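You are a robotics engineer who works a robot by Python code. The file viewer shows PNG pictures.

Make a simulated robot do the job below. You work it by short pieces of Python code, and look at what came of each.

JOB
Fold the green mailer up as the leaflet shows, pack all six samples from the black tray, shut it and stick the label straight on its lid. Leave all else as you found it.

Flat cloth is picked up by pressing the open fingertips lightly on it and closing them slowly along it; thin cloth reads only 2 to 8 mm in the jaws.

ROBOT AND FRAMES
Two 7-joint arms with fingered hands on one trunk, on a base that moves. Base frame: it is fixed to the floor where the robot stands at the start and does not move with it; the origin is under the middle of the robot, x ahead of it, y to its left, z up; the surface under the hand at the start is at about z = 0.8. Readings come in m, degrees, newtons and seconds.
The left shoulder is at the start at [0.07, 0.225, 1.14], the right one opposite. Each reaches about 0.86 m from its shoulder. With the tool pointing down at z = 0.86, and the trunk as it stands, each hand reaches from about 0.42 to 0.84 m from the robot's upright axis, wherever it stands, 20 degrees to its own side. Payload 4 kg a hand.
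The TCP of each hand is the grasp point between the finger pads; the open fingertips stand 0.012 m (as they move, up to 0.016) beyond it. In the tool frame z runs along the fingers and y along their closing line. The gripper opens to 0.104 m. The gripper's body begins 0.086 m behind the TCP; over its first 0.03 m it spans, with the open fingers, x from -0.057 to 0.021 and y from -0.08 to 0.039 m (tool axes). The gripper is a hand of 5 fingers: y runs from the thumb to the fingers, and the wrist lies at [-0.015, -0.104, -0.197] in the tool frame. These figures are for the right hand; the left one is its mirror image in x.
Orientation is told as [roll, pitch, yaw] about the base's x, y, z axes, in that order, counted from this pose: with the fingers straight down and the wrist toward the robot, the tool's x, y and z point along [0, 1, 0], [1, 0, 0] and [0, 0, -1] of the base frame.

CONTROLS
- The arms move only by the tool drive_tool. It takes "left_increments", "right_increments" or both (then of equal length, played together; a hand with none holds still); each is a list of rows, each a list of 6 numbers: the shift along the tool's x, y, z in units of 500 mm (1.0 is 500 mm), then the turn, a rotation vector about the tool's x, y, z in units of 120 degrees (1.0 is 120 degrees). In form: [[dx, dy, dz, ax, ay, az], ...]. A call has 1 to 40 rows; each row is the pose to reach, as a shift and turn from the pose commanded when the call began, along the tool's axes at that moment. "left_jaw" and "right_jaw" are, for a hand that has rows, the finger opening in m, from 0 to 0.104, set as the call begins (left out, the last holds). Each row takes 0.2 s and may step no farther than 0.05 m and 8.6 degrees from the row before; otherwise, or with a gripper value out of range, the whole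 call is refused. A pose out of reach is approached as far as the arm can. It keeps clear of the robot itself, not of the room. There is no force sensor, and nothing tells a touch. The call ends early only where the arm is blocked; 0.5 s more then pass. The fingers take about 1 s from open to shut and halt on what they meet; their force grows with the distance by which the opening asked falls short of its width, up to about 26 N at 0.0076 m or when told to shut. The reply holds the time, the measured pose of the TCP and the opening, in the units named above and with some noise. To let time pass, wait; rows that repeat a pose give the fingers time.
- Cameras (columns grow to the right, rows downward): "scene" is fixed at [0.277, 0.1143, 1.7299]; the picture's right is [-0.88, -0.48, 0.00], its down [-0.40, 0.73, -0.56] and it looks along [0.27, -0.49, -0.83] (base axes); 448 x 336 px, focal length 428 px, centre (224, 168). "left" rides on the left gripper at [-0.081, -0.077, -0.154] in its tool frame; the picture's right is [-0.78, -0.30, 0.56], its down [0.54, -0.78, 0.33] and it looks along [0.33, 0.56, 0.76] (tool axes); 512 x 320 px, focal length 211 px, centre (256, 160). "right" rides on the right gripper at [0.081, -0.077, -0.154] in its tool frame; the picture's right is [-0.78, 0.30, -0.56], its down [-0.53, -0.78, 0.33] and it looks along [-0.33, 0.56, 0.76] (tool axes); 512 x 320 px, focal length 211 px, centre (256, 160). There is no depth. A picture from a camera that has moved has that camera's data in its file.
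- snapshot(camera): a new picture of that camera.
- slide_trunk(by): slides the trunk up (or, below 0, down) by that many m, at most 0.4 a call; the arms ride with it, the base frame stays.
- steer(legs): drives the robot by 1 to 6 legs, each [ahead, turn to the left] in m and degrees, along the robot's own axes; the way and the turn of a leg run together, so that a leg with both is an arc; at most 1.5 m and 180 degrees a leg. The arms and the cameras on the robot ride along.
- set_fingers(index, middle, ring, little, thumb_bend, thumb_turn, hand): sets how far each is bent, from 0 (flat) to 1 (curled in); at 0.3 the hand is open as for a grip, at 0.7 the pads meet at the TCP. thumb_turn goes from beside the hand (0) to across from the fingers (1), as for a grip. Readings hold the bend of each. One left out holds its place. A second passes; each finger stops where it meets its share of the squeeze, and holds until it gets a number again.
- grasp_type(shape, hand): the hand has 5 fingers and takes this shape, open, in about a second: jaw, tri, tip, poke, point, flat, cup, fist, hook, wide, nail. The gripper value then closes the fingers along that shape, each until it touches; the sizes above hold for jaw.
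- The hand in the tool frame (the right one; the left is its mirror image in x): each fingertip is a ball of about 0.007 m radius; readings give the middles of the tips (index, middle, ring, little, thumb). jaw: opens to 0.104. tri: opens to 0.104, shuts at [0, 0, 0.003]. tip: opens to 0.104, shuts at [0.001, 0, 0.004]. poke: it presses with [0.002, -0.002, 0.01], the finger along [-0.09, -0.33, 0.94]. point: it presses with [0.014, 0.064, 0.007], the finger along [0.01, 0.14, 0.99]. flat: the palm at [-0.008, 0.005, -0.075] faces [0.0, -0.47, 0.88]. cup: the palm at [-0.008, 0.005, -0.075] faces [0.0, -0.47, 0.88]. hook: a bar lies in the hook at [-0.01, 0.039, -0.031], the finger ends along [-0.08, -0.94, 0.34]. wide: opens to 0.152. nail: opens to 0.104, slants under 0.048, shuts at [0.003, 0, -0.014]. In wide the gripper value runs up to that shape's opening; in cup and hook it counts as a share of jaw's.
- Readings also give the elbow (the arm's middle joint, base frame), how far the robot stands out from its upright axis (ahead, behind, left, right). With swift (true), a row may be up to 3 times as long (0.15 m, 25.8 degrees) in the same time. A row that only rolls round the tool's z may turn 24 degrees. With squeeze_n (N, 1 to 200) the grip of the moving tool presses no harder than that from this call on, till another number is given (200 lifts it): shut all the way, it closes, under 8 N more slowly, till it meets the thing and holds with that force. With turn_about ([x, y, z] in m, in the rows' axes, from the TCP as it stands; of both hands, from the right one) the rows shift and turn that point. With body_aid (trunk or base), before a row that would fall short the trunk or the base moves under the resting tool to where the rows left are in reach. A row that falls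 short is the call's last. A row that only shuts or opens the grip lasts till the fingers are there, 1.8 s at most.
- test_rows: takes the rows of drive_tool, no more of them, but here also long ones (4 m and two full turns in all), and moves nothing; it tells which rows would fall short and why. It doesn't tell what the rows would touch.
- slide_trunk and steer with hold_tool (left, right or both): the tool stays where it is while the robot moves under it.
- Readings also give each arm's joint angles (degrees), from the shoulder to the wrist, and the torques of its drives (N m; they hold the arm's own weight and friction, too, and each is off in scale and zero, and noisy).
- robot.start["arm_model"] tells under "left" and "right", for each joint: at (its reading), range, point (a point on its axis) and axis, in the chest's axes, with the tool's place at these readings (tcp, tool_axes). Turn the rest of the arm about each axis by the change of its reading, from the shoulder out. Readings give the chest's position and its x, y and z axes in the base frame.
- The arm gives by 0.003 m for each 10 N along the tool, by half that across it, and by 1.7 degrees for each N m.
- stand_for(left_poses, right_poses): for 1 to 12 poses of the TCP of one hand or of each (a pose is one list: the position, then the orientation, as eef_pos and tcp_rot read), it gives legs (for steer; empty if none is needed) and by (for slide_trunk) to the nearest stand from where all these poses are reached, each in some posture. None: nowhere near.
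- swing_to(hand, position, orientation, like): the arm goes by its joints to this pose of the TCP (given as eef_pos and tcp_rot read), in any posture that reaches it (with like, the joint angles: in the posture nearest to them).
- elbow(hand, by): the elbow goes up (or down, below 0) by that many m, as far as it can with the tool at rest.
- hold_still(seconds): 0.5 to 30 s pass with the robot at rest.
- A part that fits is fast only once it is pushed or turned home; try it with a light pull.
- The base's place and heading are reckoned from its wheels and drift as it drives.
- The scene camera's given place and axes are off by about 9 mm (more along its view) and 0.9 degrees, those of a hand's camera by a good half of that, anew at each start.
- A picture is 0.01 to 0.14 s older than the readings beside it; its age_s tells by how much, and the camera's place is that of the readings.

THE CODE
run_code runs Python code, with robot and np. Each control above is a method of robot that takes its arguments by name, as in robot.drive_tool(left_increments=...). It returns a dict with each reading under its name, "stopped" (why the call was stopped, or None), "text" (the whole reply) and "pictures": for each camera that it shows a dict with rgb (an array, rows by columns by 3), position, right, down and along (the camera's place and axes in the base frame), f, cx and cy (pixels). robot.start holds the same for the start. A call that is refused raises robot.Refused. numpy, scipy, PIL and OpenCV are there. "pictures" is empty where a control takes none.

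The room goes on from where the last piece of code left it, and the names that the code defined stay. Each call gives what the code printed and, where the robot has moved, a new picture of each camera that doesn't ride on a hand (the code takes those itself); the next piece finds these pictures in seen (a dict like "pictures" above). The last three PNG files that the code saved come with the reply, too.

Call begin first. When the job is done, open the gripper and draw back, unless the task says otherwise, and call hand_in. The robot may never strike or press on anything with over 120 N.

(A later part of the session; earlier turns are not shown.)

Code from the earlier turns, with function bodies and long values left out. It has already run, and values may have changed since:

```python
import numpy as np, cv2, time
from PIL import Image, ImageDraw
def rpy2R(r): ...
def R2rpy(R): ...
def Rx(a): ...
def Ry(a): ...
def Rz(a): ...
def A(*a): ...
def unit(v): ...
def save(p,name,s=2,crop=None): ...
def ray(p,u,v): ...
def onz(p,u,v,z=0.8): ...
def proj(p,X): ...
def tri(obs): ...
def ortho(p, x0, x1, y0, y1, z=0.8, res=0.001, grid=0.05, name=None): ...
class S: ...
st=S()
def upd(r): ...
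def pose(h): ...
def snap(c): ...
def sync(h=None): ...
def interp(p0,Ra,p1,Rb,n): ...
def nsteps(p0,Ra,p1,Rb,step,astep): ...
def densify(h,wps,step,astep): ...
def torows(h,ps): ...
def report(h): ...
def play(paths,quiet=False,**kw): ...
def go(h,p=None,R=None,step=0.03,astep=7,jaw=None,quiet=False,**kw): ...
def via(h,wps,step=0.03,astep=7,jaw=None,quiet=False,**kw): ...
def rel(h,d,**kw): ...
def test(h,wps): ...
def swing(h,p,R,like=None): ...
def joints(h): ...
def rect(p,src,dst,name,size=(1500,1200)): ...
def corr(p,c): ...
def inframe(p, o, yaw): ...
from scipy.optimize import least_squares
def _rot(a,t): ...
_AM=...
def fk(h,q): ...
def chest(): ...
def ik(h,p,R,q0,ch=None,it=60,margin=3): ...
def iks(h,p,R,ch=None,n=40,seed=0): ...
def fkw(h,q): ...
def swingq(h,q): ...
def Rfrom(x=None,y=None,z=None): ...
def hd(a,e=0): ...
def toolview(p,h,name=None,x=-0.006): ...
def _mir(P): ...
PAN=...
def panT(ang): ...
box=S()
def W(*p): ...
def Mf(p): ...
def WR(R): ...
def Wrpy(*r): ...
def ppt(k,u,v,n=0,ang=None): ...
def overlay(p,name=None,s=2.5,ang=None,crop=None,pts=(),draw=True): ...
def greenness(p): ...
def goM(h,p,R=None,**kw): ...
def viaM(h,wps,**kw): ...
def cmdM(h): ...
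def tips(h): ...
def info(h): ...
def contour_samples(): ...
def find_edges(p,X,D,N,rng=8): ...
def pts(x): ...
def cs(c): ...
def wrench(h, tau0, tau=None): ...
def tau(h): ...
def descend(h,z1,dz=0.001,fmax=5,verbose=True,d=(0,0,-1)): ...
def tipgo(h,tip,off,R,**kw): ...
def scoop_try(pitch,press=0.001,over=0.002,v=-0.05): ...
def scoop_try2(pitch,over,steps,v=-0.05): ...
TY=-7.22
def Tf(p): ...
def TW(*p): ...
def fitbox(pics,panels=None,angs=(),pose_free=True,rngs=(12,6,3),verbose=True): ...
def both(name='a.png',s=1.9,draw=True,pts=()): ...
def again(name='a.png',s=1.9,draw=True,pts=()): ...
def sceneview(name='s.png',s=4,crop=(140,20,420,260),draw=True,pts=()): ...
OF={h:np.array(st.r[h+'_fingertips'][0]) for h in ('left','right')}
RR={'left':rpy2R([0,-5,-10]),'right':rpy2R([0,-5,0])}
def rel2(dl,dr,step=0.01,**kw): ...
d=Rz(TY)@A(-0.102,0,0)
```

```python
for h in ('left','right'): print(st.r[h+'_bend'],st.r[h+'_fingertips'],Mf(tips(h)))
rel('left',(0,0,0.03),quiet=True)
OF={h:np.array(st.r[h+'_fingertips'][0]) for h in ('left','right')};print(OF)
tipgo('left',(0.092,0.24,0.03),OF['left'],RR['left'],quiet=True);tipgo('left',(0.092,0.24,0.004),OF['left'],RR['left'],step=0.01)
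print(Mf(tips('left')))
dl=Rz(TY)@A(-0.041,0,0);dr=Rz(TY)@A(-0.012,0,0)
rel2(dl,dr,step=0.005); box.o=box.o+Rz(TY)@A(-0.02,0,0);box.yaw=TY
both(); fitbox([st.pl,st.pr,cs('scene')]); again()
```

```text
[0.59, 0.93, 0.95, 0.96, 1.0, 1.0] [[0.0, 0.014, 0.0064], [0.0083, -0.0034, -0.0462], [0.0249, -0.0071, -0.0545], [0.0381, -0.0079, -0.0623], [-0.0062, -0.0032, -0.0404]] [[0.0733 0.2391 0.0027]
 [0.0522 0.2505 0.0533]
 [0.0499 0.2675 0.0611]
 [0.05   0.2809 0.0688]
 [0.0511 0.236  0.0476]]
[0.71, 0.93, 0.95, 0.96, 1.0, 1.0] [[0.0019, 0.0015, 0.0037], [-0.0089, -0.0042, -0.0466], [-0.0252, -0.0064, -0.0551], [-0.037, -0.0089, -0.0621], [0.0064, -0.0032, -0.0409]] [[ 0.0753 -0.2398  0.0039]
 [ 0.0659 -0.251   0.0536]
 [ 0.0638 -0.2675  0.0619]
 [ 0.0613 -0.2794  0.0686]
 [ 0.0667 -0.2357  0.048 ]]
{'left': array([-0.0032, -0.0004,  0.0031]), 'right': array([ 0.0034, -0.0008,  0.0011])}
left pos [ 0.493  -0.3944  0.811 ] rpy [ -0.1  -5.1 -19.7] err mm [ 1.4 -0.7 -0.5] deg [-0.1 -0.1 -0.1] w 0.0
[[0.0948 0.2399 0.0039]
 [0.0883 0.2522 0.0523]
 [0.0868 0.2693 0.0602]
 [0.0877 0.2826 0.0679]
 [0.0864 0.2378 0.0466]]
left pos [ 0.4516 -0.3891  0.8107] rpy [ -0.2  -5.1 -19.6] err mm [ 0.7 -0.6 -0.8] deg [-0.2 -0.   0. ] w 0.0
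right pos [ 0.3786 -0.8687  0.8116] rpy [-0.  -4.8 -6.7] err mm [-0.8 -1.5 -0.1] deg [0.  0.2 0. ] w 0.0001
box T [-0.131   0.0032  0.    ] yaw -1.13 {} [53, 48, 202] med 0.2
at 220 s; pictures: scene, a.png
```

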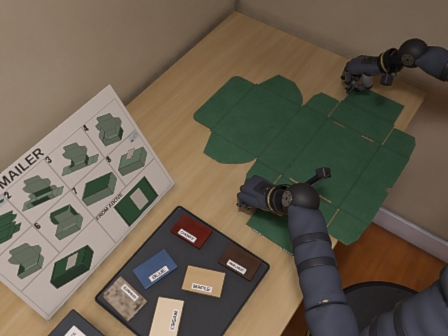

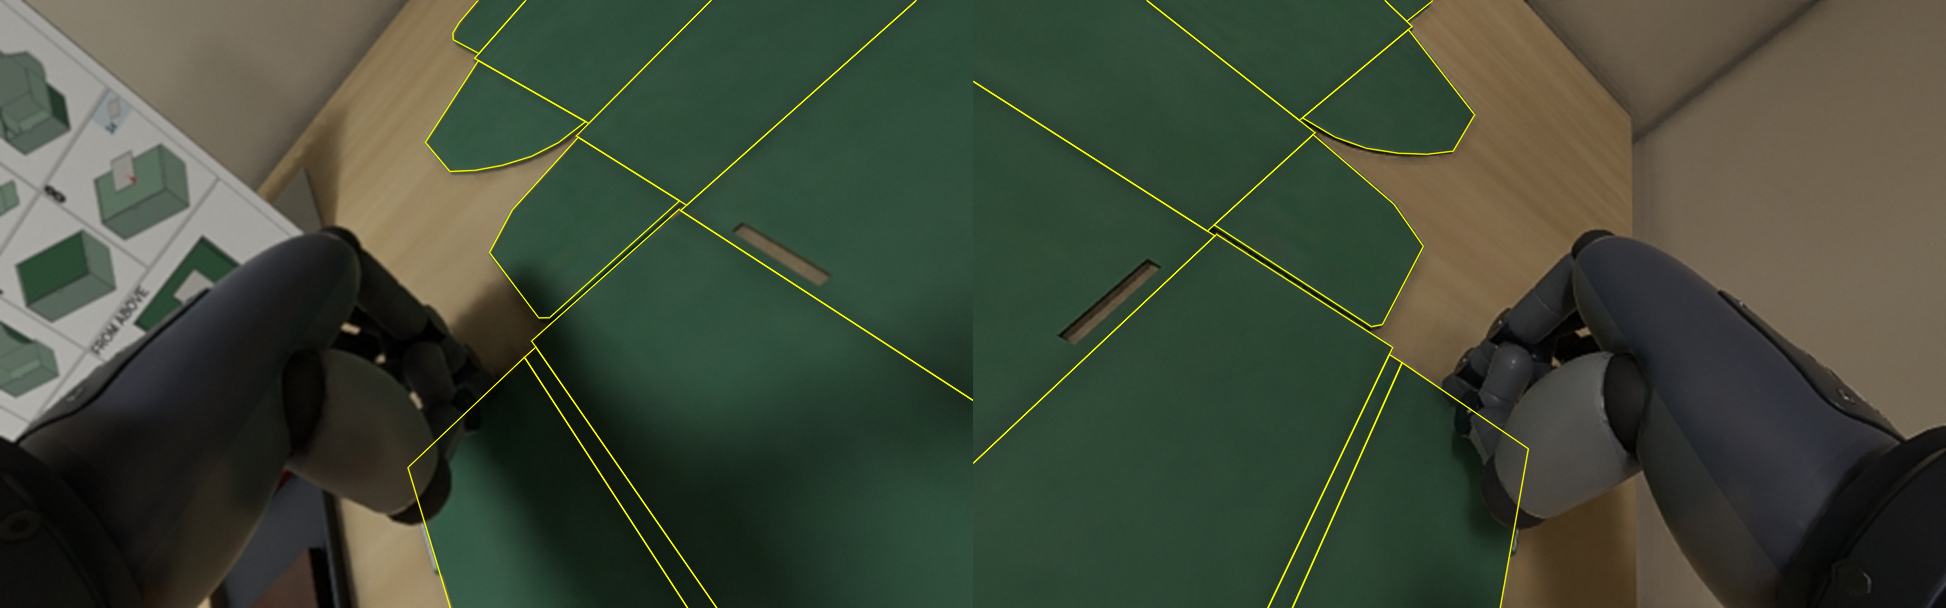

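```python
rel2((0,0,0.07),(0,0,0.09),step=0.03,quiet=True)
upd(robot.grasp_type(shape='jaw',hand='left'))
def thumbhook(h):
    upd(robot.grasp_type(shape='nail',hand=h)); go(h,jaw=0.04,quiet=True); upd(robot.hold_still(seconds=0.6))
    upd(robot.set_fingers(hand=h,index=0,middle=0,ring=0,little=0)); upd(robot.hold_still(seconds=2))
    print(st.r[h+'_fingertips']); return np.array(st.r[h+'_fingertips'][4])
TH=thumbhook('right')
goM('left',(0.03,0.075,0.07),rpy2R([0,0,-50]),jaw=0.06,step=0.04); goM('left',(0.03,0.075,0.014),quiet=True); goM('left',(0.03,0.075,0.007),step=0.002)
R=rpy2R([0,-20,0])
tipgo('right',(-0.19,-0.04,0.06),TH,R);info('right')
tipgo('right',(-0.19,-0.04,-0.02),TH,R);info('right')
tipgo('right',(-0.151,-0.04,-0.018),TH,R,step=0.015);print(Mf(tips('right')))
both()
```

```text
[[0.0112, 0.0932, -0.0224], [-0.0109, 0.0766, -0.0064], [-0.0304, 0.0661, -0.0113], [-0.0477, 0.0544, -0.0268], [0.0012, -0.0283, -0.0151]]
left pos [ 0.3742 -0.547   0.8739] rpy [  0.    0.  -58.6] err mm [-0.7 -1.  -0.5] deg [-0.   0.  -0.2] w 0.0609
left pos [ 0.3746 -0.5484  0.8157] rpy [  0.   -0.1 -58.5] err mm [-0.3 -2.4  4.3] deg [-0.1 -0.1 -0.1] w 0.061
right pos [ 0.1711 -0.6321  0.8599] rpy [ -0.1 -20.1  -8.3] err mm [-0.7  1.5  0. ] deg [-0.1 -0.1  0. ] w 0.1102
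right q [-46.  11. -11. 129. -11. -26.  13.] elbowM [-0.6261 -0.0872  0.2642] tcpM [-0.1591 -0.0398  0.0555]
right pos [ 0.1715 -0.6361  0.7802] rpy [  0.  -20.1  -8.3] err mm [-0.3 -2.5  0.3] deg [-0.  -0.1  0.1] w 0.1102
right q [-41.   8. -10. 112. -12. -14.  14.] elbowM [-0.6099 -0.0771  0.2486] tcpM [-0.1582 -0.0437 -0.0242]
right pos [ 0.2103 -0.6388  0.7819] rpy [  0.1 -20.   -8.3] err mm [-0.1  0.5  0. ] deg [ 0.1 -0.   0.1] w 0.1102
[[-0.0379 -0.0285  0.0331]
 [-0.027  -0.0521  0.0329]
 [-0.0351 -0.0739  0.0337]
 [-0.0608 -0.0936  0.0387]
 [-0.1511 -0.0396 -0.018 ]]
at 237 s; pictures: scene, a.png
```

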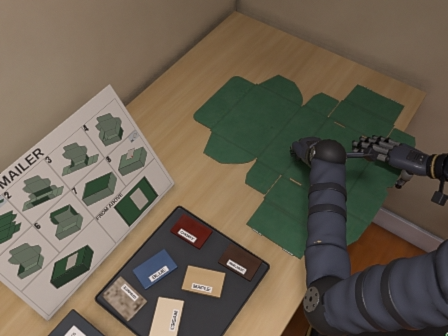

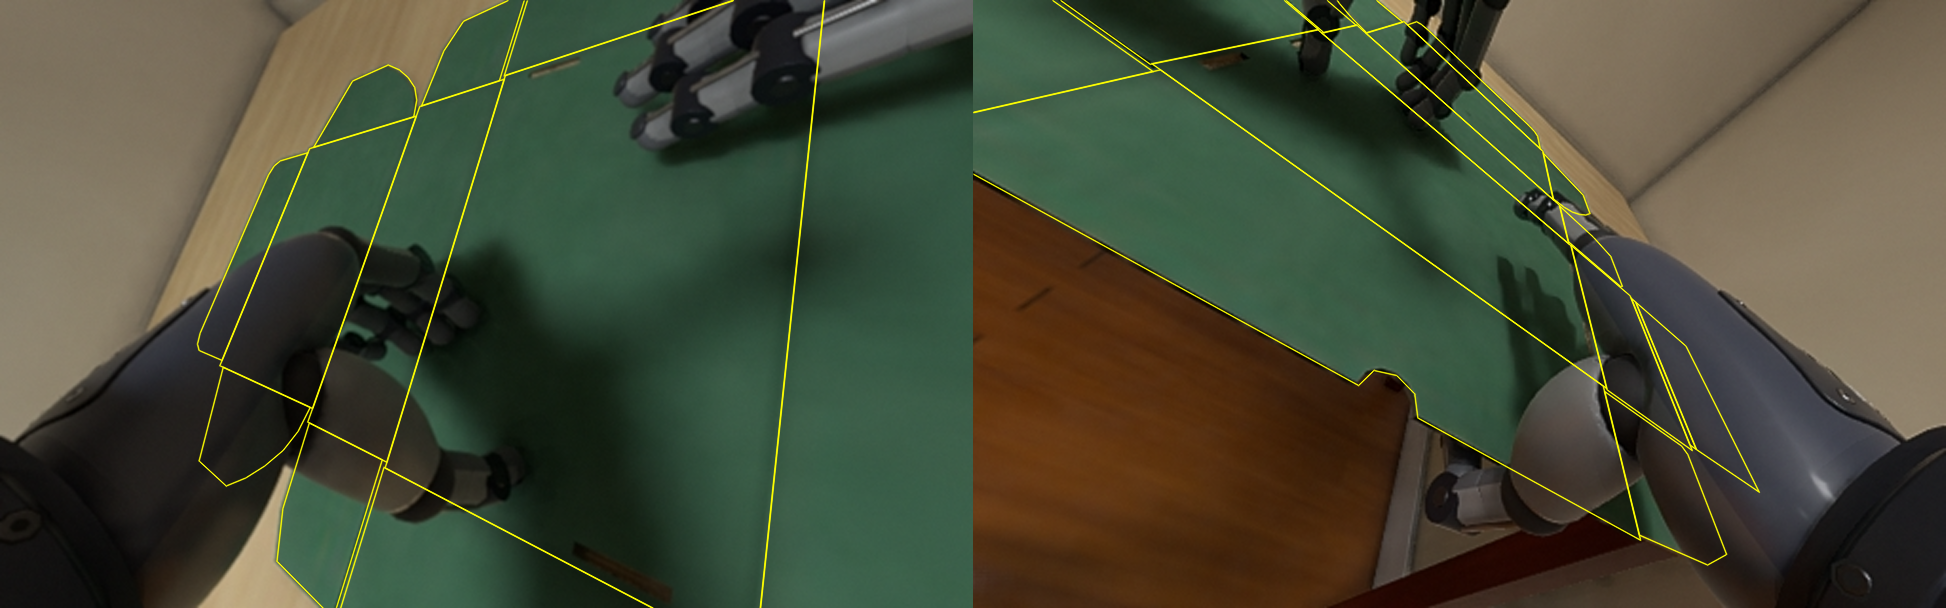

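```python
def arcF(angs,v=-0.04,r=0.069,n=-0.010):
    out=[]
    for a in angs:
        pt=np.interp(a,[0,50,135],[-20,-20,5]);R=rpy2R([0,pt,0])
        out.append((ppt('front',-0.082-r,v,n,{'front':a})-R@TH,R))
    return out
viaM('right',arcF(np.arange(0,51,5)));box.ang['front']=50
print(Mf(tips('right'))[4],st.r['right_fingertips'][4]);both()
```

```text
right pos [ 0.2245 -0.6436  0.8439] rpy [  0.  -20.1  -8.2] err mm [-2.7 -1.8 -2.4] deg [-0.  -0.1  0.2] w 0.114
[-0.1396 -0.0445  0.0418] [-0.001, -0.032, -0.0142]
at 240 s; pictures: scene, a.png
```

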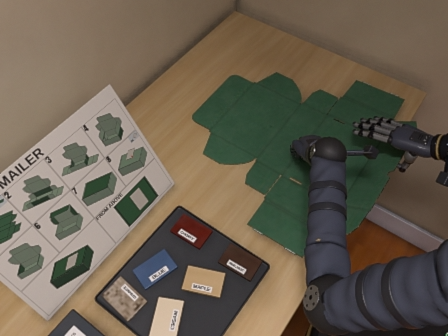

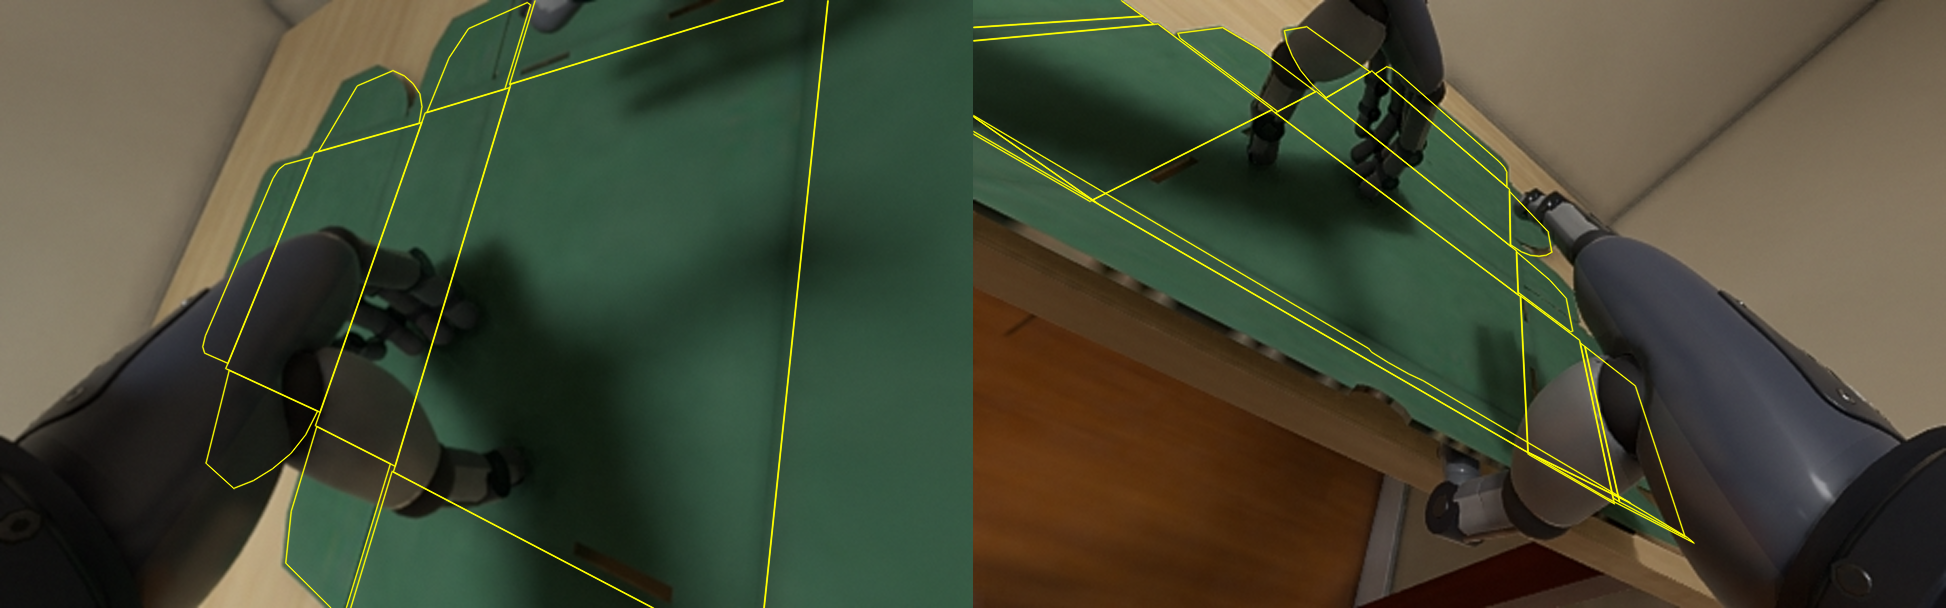

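```python
t1=tau('right')
viaM('right',arcF(np.arange(45,-1,-5))+[(A(-0.151,-0.04,-0.018)-rpy2R([0,-20,0])@TH,rpy2R([0,-20,0]))]);box.ang['front']=0
print(Mf(tips('right'))[4],st.r['right_fingertips'][4],wrench('right',tau('right'),t1));both()
```

```text
right pos [ 0.2105 -0.6399  0.7816] rpy [  0.1 -20.   -8.3] err mm [ 0.1 -0.6 -0.3] deg [ 0.1 -0.   0.1] w 0.1102
[-0.1507 -0.0404 -0.0185] [0.0014, -0.0283, -0.0149] [-1.7152 -0.8462 -5.4299]
at 242 s; pictures: scene, a.png
```

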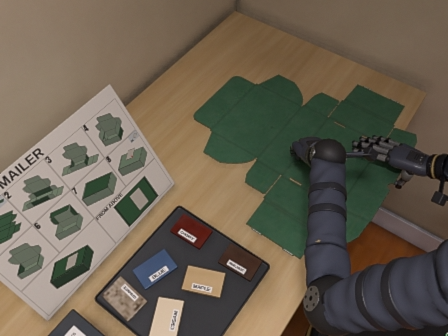

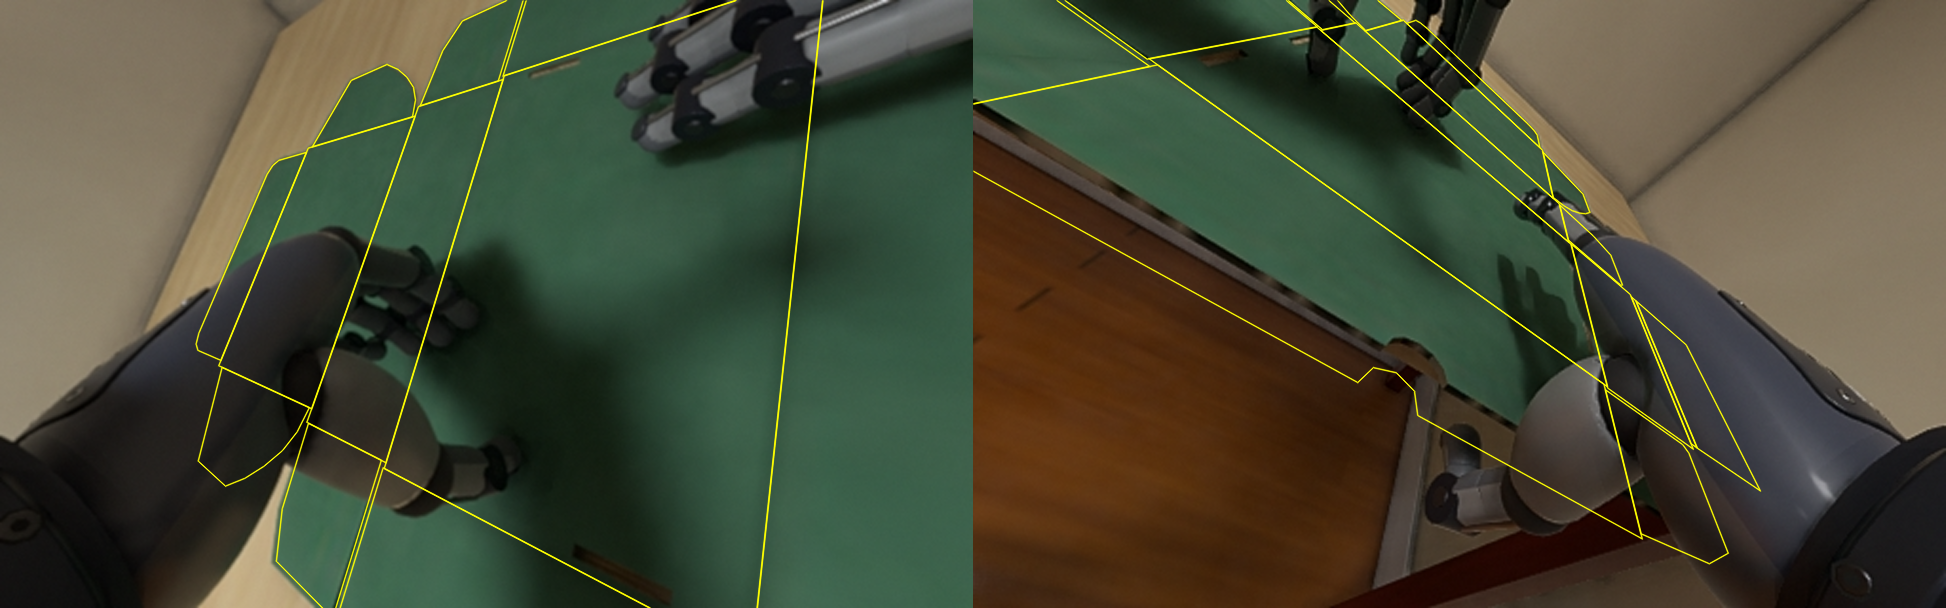

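```python
lib10=r'''
def fitpts(obs,angs=(),pose_free=False,verbose=True):
    # obs: (picture,(panel,u,v[,n]),(px,py))
    x0=np.r_[box.o[:2],box.yaw,[box.ang.get(k,0) for k in angs]]
    def res(x):
        ang=dict(box.ang);ang.update(dict(zip(angs,x[3:])));T=panT(ang);r=[]
        for p,(k,*c),uv in obs:
            c=A(*c,0)[:3];X=Rz(x[2])@(T[k][0]@c+T[k][1])+A(x[0],x[1],box.o[2]);r+=list(proj(p,X)-np.array(uv))
        w=1 if pose_free else 1000
        return np.r_[r,(x[:2]-x0[:2])/0.02*w,(x[2]-x0[2])/5*w,(x[3:]-x0[3:])/100]
    s=least_squares(res,x0,x_scale=np.r_[0.001,0.001,0.3,np.ones(len(angs))]);x=s.x
    box.o=A(x[0],x[1],box.o[2]);box.yaw=x[2];box.ang.update({k:round(float(a),1) for k,a in zip(angs,x[3:])})
    if verbose: print('box T',Tf(box.o),'yaw',round(box.yaw-TY,2),box.ang,'res',np.round(s.fun[:2*len(obs)],1))
def L_(x,y,s=1.9): return (x/s,y/s)
def R_(x,y,s=1.9): return (x/s-512,y/s)
def _seg(a,b,ra,rb,name):
    n=max(2,int(np.linalg.norm(b-a)/(0.8*min(ra,rb)))+1)
    return [(a+(b-a)*t,ra+(rb-ra)*t,name) for t in np.linspace(0,1,n)]
def _knee(a,b,l1,l2,side):
    d=b-a;L=np.linalg.norm(d);e=d/L
    if L>=l1+l2: return a+e*L*l1/(l1+l2)
    x=(l1*l1-l2*l2+L*L)/(2*L);hh=np.sqrt(max(l1*l1-x*x,0));n=unit(np.cross(A(1,0,0),e))*side
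    return a+e*x+n*hh
def handsph(h,tp):
    sg=1 if h=='right' else -1;tp=np.array(tp,float)*[sg,1,1];out=[]
    K=[A(0.009,0.036,-0.080),A(-0.010,0.040,-0.077),A(-0.029,0.036,-0.080),A(-0.047,0.028,-0.086)]
    for i,(k,l1,l2) in enumerate(zip(K,(0.044,0.048,0.045,0.036),(0.040,0.043,0.042,0.036))):
        m=_knee(k,tp[i],l1,l2,-1);nm='imrl'[i]
        out+=_seg(k,m,0.010,0.009,nm+'1')+_seg(m,tp[i],0.009,0.007,nm+'2')[:-1]+[(tp[i],0.007,nm+'T')]
        out+=_seg(k+A(0,-0.008,-0.006),A(k[0]*0.6-0.006,-0.05,-0.128),0.014,0.02,'palm')
    b=A(0.004,-0.025,-0.098)
    if tp[4][0]<0.025:
        m=A(0.002,-0.043,-0.052);ip=_knee(m,tp[4],0.035,0.027,1)
    else:
        m=b+(tp[4]-b)*0.45;ip=b+(tp[4]-b)*0.78
    out+=_seg(b,m,0.019,0.012,'t0')+_seg(m,ip,0.009,0.009,'t1')+_seg(ip,tp[4],0.008,0.007,'t2')[:-1]+[(tp[4],0.007,'tT')]
    out+=_seg(A(-0.015,-0.068,-0.150),A(-0.015,-0.104,-0.197),0.036,0.05,'wrist')
    out+=[(A(0.085,-0.083,-0.163),0.026,'cam')]+_seg(A(0.075,-0.09,-0.175),A(0.02,-0.09,-0.175),0.012,0.012,'stalk')
    return np.array([c*[sg,1,1] for c,r,n in out]),np.array([r for c,r,n in out]),[n for c,r,n in out]
def sphM(h,pR=None,tp=None):
    p,R=pR or cmdM(h);C,r,n=handsph(h,st.r[h+'_fingertips'] if tp is None else tp);return p+C@R.T,r,n
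def pandist(C,r,ang):
    T=panT(ang);out={}
    for k,(par,pt,ax,poly) in PAN.items():
        R,t=T[k];Q=(C-t)@R;P=np.float32(poly)
        d2=np.array([max(0,-cv2.pointPolygonTest(P,(float(a),float(b)),True)) for a,b in Q[:,:2]])
        dz=np.maximum(0,np.abs(Q[:,2]+0.0015)-0.0015)
        out[k]=np.hypot(d2,dz)-r
    return out
def check(pl=None,pr=None,tl=None,tr=None,ang=None,lim=0.008,hands=('left','right')):
    ang=box.ang if ang is None else ang
    Sx={'left':sphM('left',pl,tl),'right':sphM('right',pr,tr)};msg=[]
    a,b=Sx['left'],Sx['right'];D=np.linalg.norm(a[0][:,None]-b[0][None],axis=2)-a[1][:,None]-b[1][None]
    i,j=np.unravel_index(D.argmin(),D.shape);msg.append('LR %d(%s,%s)'%(D.min()*1000,a[2][i],b[2][j]))
    for h in hands:
        C,r,n=Sx[h]
        for k,d in pandist(C,r,ang).items():
            if d.min()<lim:
                best={}
                for x,nm in zip(d,n):
                    if x<lim: best[nm]=min(best.get(nm,1),x)
                msg.append('%s-%s:'%(h[0],k)+','.join('%s%+d'%(nm,round(x*1000)) for nm,x in sorted(best.items(),key=lambda z:z[1])[:4]))
        Tc=Tf(W(C));dz=np.where(Tc[:,0]>-0.25-r,Tc[:,2]+0.003-r,1)
        if dz.min()<lim: msg.append('%s-table:%s%+d'%(h[0],n[dz.argmin()],round(dz.min()*1000)))
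        dw=np.minimum(Tc[:,1]+0.385,0.45-Tc[:,0])-r
        if dw.min()<0.03: msg.append('%s-WALL:%s%+d'%(h[0],n[dw.argmin()],round(dw.min()*1000)))
    return ' | '.join(msg)
def view3(pl=None,pr=None,tl=None,tr=None,ang=None,name='v.png',sc=900):
    T=panT(box.ang if ang is None else ang);ims=[]
    for ax,ay,cx,cy in ((A(0,-1,0),A(-1,0,0),320,240),(A(1,0,0),A(0,0,-1),300,400),(A(0,-1,0),A(0,0,-1),320,400)):
        im=np.full((480,640,3),255,np.uint8);f=lambda X:(int(cx+X@ax*sc),int(cy+X@ay*sc))
        for h,pp,tt,col in (('left',pl,tl,(220,60,60)),('right',pr,tr,(60,60,220))):
            for c,r,n in zip(*sphM(h,pp,tt)): cv2.circle(im,f(c),int(r*sc),col,1,cv2.LINE_AA)
        for k,(par,pt,a_,poly) in PAN.items():
            cv2.polylines(im,[np.int32([f(T[k][0]@A(u,v,0)+T[k][1]) for u,v in poly])],True,(0,130,0),1,cv2.LINE_AA)
        ims.append(im)
    Image.fromarray(np.hstack(ims)).save(name)
def reach(h,wps,q=None):
    q=joints(h) if q is None else q;worst=999;out=[]
    for p,R in wps:
        q,e,P=ik(h,W(p),WR(R),q);m=_AM[h]['rng'];out.append((q,e,Tf(P[3])))
    return out
'''
open('lib10.py','w').write(lib10); exec(lib10)
fitpts([(st.pr,('front',-0.164,0.011),R_(1387,340)),(st.pr,('front',-0.164,-0.011),R_(1447,377))],['front'])
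print(check()); view3()
```

```text
box T [-0.131   0.0032  0.    ] yaw -1.14 {'front': 12.9} res [2.7 2.8 3.7 3. ]
LR 95(i1,iT) | l-base:mT-4,iT-3,tT-3,rT+0 | l-back:rT+2,r2+6 | l-table:mT-1 | r-front:t0+2,t1+6
at 242 s; pictures: v.png
```

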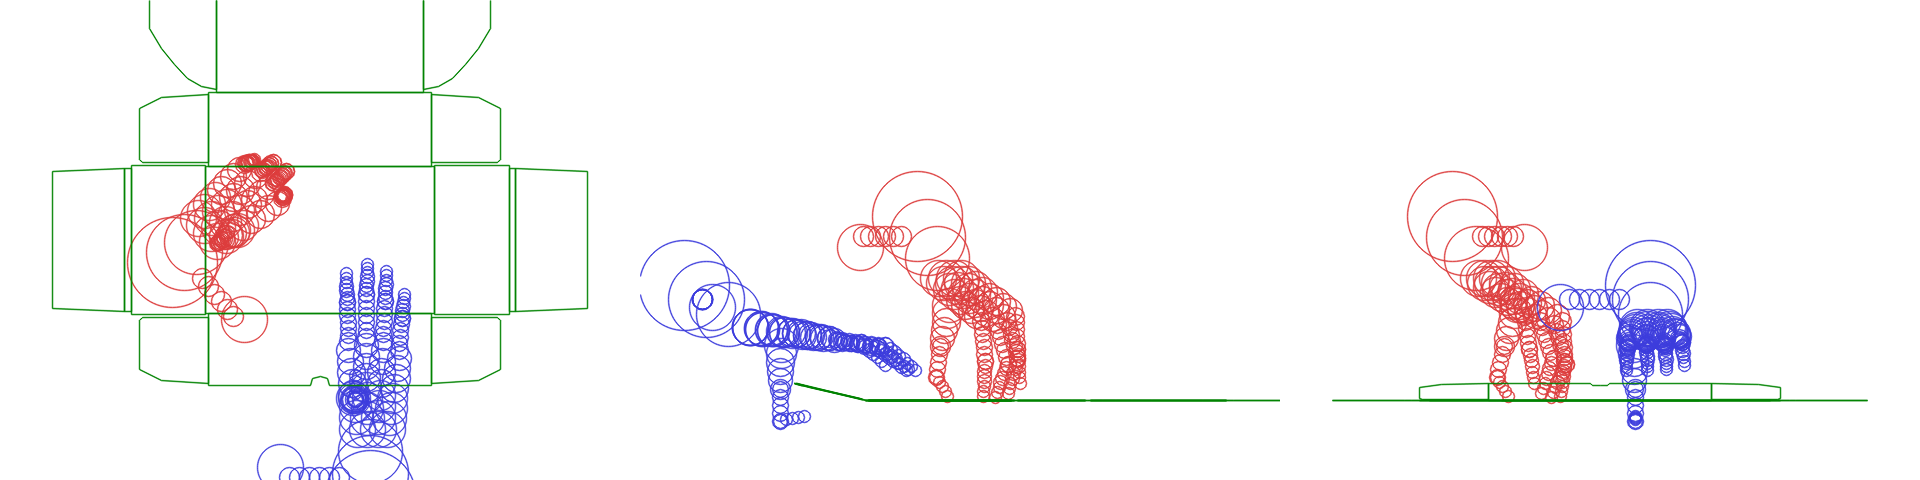

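```python
R=rpy2R([0,-20,0])
viaM('right',[(A(-0.151,-0.07,-0.005)-R@TH,R),(A(-0.151,-0.095,0.0)-R@TH,R)],quiet=True)
rel('left',(0,0,0.03),quiet=True)
PL=(A(-0.035,0.0,0.006),rpy2R([0,0,-90]))
for a,w in zip((20,50,80,100),arcF((20,50,80,100),v=-0.095)): print(a,check(PL,w,ang={'front':a}))
print(reach('left',[PL]))
```

```text
20 LR 19(m1,iT) | l-base:iT-5,mT-5,tT-4,rT-1 | l-table:iT-2 | r-front:tT+0,t2+3,t1+8
50 LR 29(m1,iT) | l-base:iT-5,mT-5,tT-4,rT-1 | l-table:iT-2 | r-front:tT+0,t2+6
80 LR 37(r1,i2) | l-base:iT-5,mT-5,tT-4,rT-1 | l-table:iT-2 | r-front:tT+0,t2+6
100 LR 43(l1,i2) | l-base:iT-5,mT-5,tT-4,rT-1 | l-table:iT-2 | r-front:tT+0,t2+6
[(array([ 35.545 ,  11.5741, -70.6281,  81.6372,  50.8535, -50.721 , -23.0622]), np.float64(5.6212490179963564e-05), array([-0.2484,  0.3996,  0.2431]))]
at 244 s; pictures: scene
```

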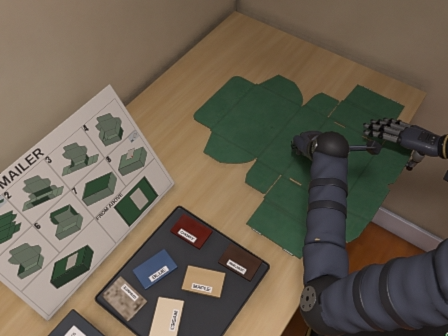

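```python
goM('left',PL[0]+A(0,0.005,0.03),PL[1]);goM('left',PL[0]+A(0,0.005,0.008),quiet=True);goM('left',PL[0]+A(0,0.005,0),step=0.002)
viaM('right',arcF(np.arange(15,61,5),v=-0.095));box.ang['front']=60;both('b.png')
viaM('right',arcF(np.arange(65,101,5),v=-0.095));box.ang['front']=100
print(Mf(tips('right'))[4],st.r['right_fingertips'][4]);both()
```

```text
left pos [ 0.2999 -0.6042  0.8423] rpy [  0.   -0.1 -98.6] err mm [-0.5  1.6  1.9] deg [-0.1  0.  -0.2] w 0.0595
left pos [ 0.2988 -0.6067  0.815 ] rpy [  0.1  -0.2 -98.5] err mm [-1.6 -0.9  4.6] deg [-0.2 -0.1 -0.1] w 0.0597
right pos [ 0.2261 -0.6985  0.8514] rpy [ -0.2 -17.3  -8.3] err mm [-1.6 -1.1 -1.6] deg [-0.2 -0.2 -0. ] w 0.1133
right pos [ 0.2686 -0.7051  0.8609] rpy [ 0.4 -5.6 -8.2] err mm [-2.  -1.4 -0.8] deg [ 0.4 -0.4  0.2] w 0.1134
[-0.085  -0.0964  0.0678] [0.0016, -0.0317, -0.0145]
at 252 s; pictures: scene, b.png, a.png
```

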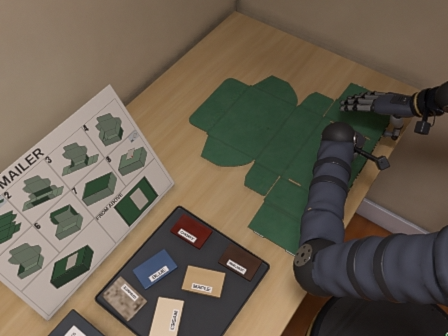

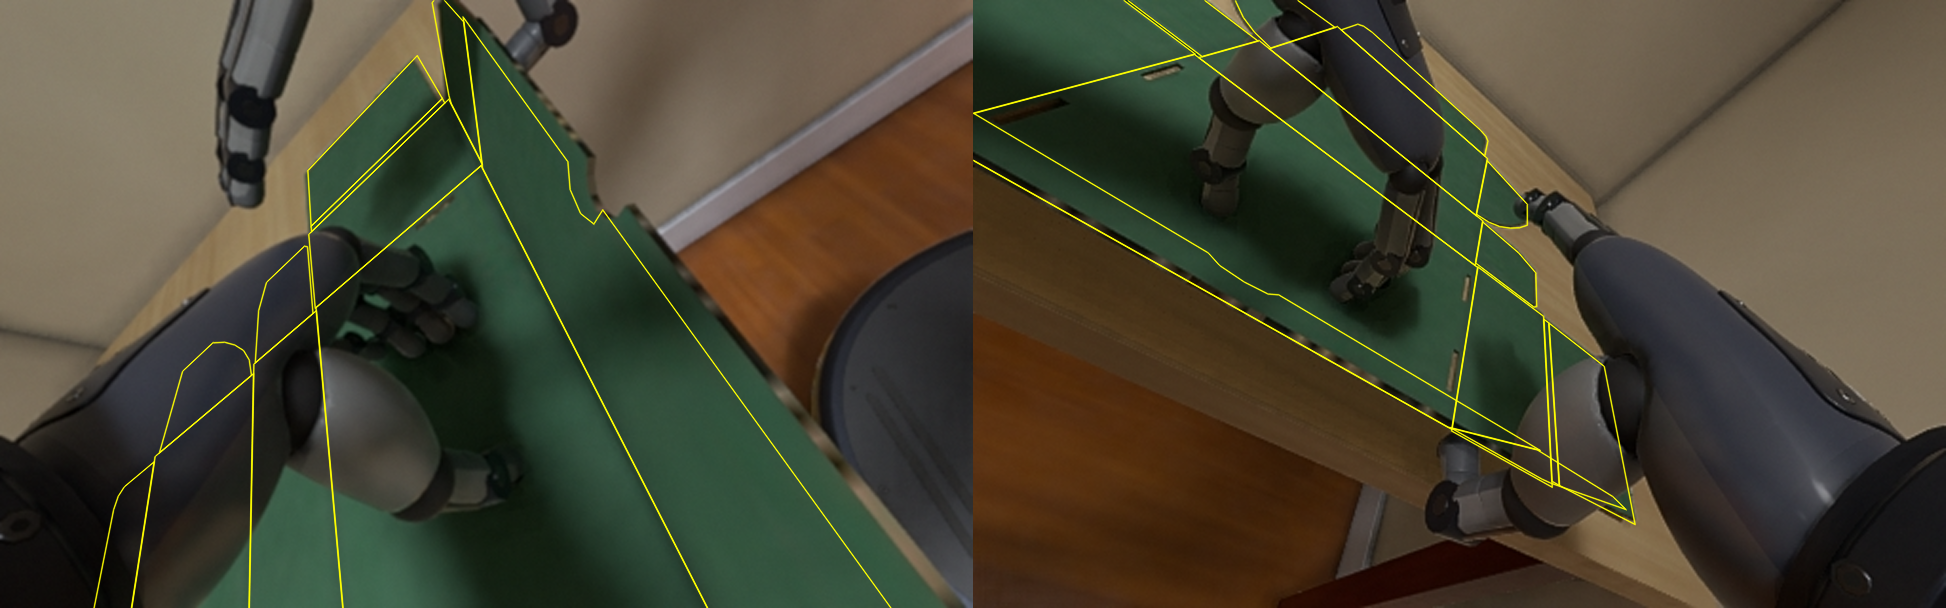

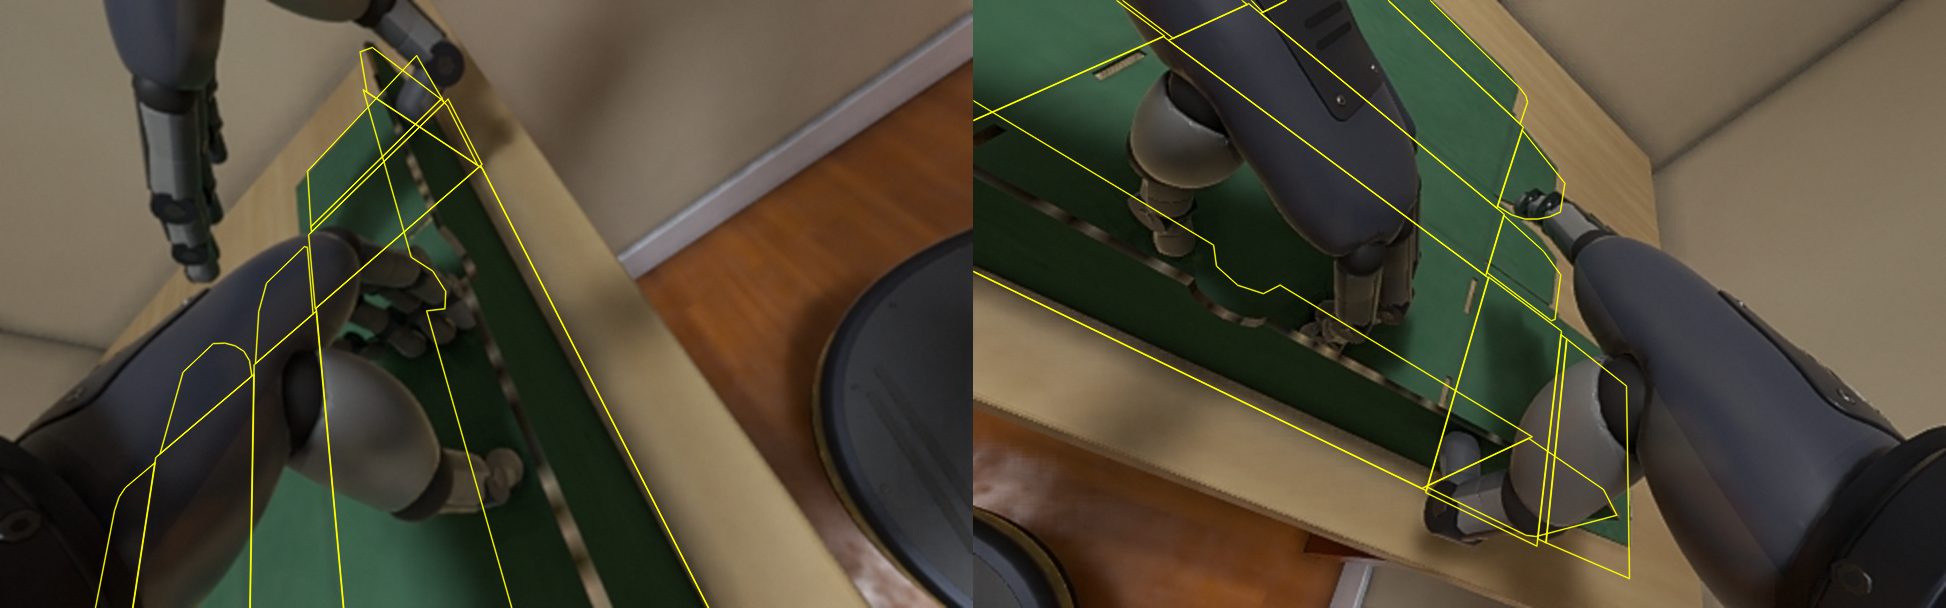

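```python
FLAT=['base','back','lid','tuck','beL','beR','wingL','wingR','sideL','sideR','inL','inR']
fitbox([st.pl,st.pr,cs('scene')],FLAT)
fitpts([(st.pr,('front',-0.164,0.011),R_(1193,277)),(st.pr,('front',-0.164,-0.011),R_(1262,320)),(st.pl,('front',-0.164,0.011),L_(472,270)),(st.pl,('front',-0.164,-0.011),L_(437,222))],['front'])
viaM('right',arcF(np.arange(85,34,-10),v=-0.095))
box.ang['front']=60
both();fitbox([st.pl,st.pr,cs('scene')],FLAT);again()
```

```text
box T [-0.1247  0.004   0.    ] yaw 1.37 {'front': 100} [17, 66, 159] med 0.16
box T [-0.1247  0.004   0.    ] yaw 1.37 {'front': 85.2} res [-1.6  3.9  1.4  1.5 -5.8  1.2  1.3  0.3]
right pos [ 0.2181 -0.7005  0.831 ] rpy [  0.2 -19.9  -5.8] err mm [-0.8 -0.4 -0.3] deg [0.2 0.1 0.1] w 0.1106
box T [-0.1245  0.0037  0.    ] yaw 1.49 {'front': 60} [20, 53, 165] med 0.24
at 254 s; pictures: scene, a.png
```

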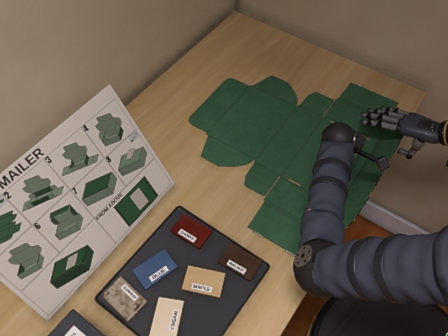

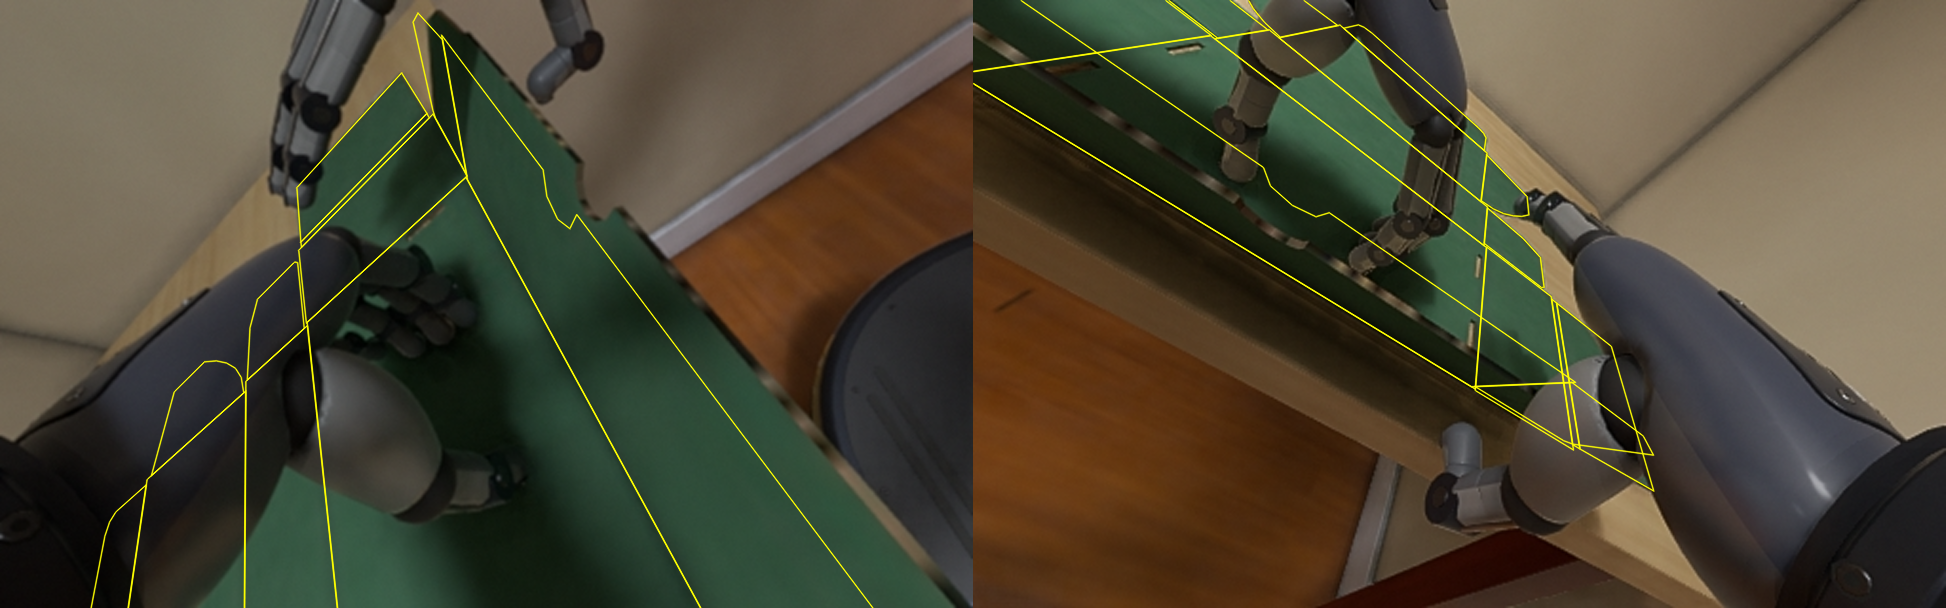

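```python
fitpts([(st.pr,('front',-0.164,0.011),R_(1240,197)),(st.pr,('front',-0.164,-0.011),R_(1307,240)),(st.pl,('front',-0.164,0.011),L_(618,210)),(st.pl,('front',-0.164,-0.011),L_(578,162))],['front'])
a=overlay(st.pl,s=3,crop=(240,20,420,220))
upd(robot.hold_still(seconds=20))
b=overlay(cs('left'),s=3,crop=(240,20,420,220))
Image.fromarray(np.hstack([a,b])).save('a.png')
```

```text
box T [-0.1245  0.0037  0.    ] yaw 1.49 {'front': 51.8} res [-0.6 -0.   0.6  1.  -1.7 -3.3 -0.1 -0.6]
at 274 s; pictures: scene, a.png
```

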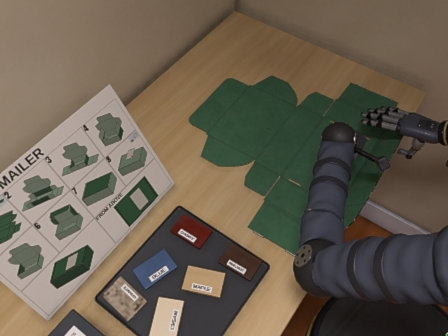

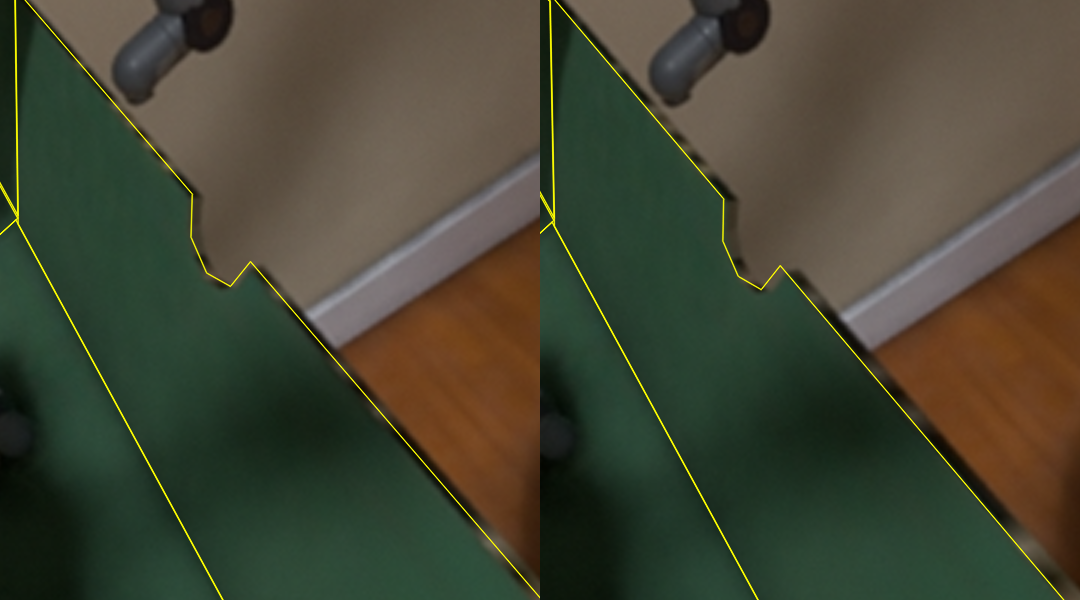

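```python
rel('left',(0,0,0.03),quiet=True)
PL=(A(0.03,0.0,0.005),rpy2R([0,0,-90]))
for a,w in zip((100,125,148),arcF((100,125,148),v=-0.09)): print(a,check(PL,w,ang={'front':a}))
goM('left',PL[0]+A(0,0,0.03),PL[1],quiet=True);goM('left',PL[0]+A(0,0,0.008),quiet=True);goM('left',PL[0],step=0.002)
viaM('right',arcF(np.arange(48,149,5),v=-0.09));box.ang['front']=135
print(Mf(tips('right'))[4],st.r['right_fingertips'][4]);both();fitbox([st.pl,st.pr,cs('scene')],FLAT);again()
```

```text
100 LR 22(m1,iT) | l-base:iT-6,mT-6,tT-5,rT-2 | l-table:iT-3 | r-front:tT+0,t2+7
125 LR 19(r1,iT) | l-base:iT-6,mT-6,tT-5,rT-2 | l-table:iT-3 | r-front:tT+0,t2+6
148 LR 23(r1,i1) | l-base:iT-6,mT-6,tT-5,rT-2 | l-table:iT-3 | r-front:tT+0,t2+5
left pos [ 0.3701 -0.6194  0.8155] rpy [  0.   -0.2 -95.9] err mm [-0.6 -0.3  6.1] deg [-0.2  0.  -0.2] w 0.0608
right pos [ 0.326  -0.7076  0.8369] rpy [-0.1  4.9 -5.7] err mm [-3.8 -0.9  5. ] deg [-0.1 -0.1  0. ] w 0.1143
[-0.0364 -0.092   0.0492] [0.0005, -0.0321, -0.014]
box T [-0.1233  0.0028  0.    ] yaw 2.07 {'front': 135} [26, 36, 150] med 0.24
at 283 s; pictures: scene, a.png
```

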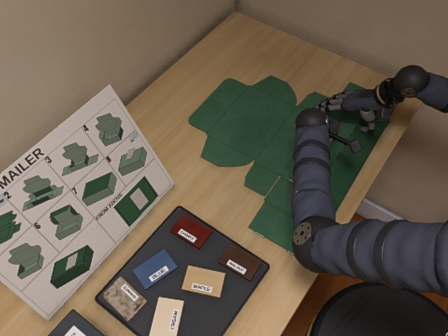

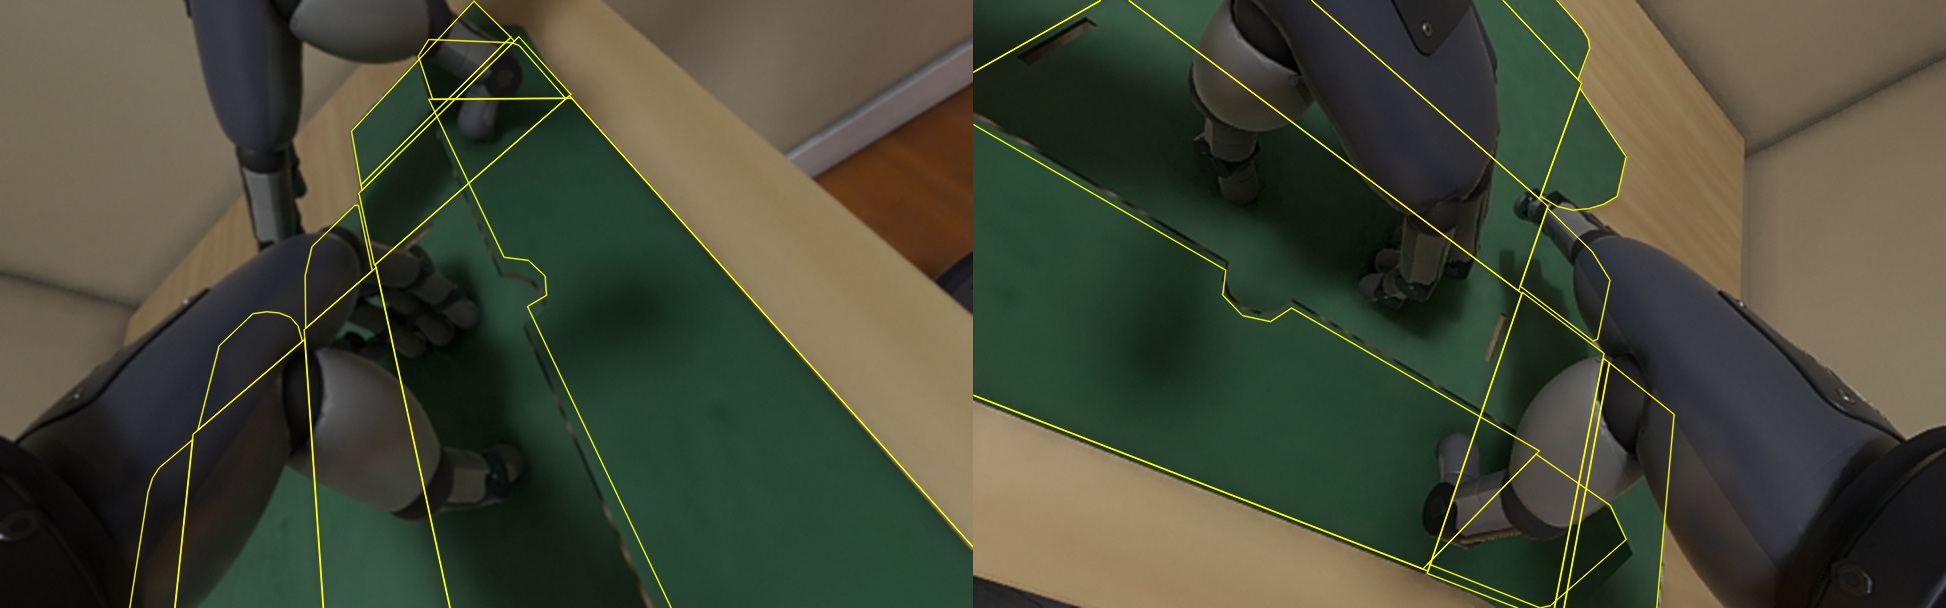

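```python
viaM('right',arcF(np.arange(140,59,-10),v=-0.09));box.ang['front']=90
both();fitbox([st.pl,st.pr,cs('scene')],FLAT);again()
```

```text
right pos [ 0.2403 -0.6997  0.8532] rpy [  0.  -17.1  -5.2] err mm [-0.1 -0.   0.2] deg [-0.  -0.  -0.1] w 0.1103
box T [-0.1234  0.0036  0.    ] yaw 2.08 {'front': 90} [27, 70, 162] med 0.22
at 285 s; pictures: scene, a.png
```

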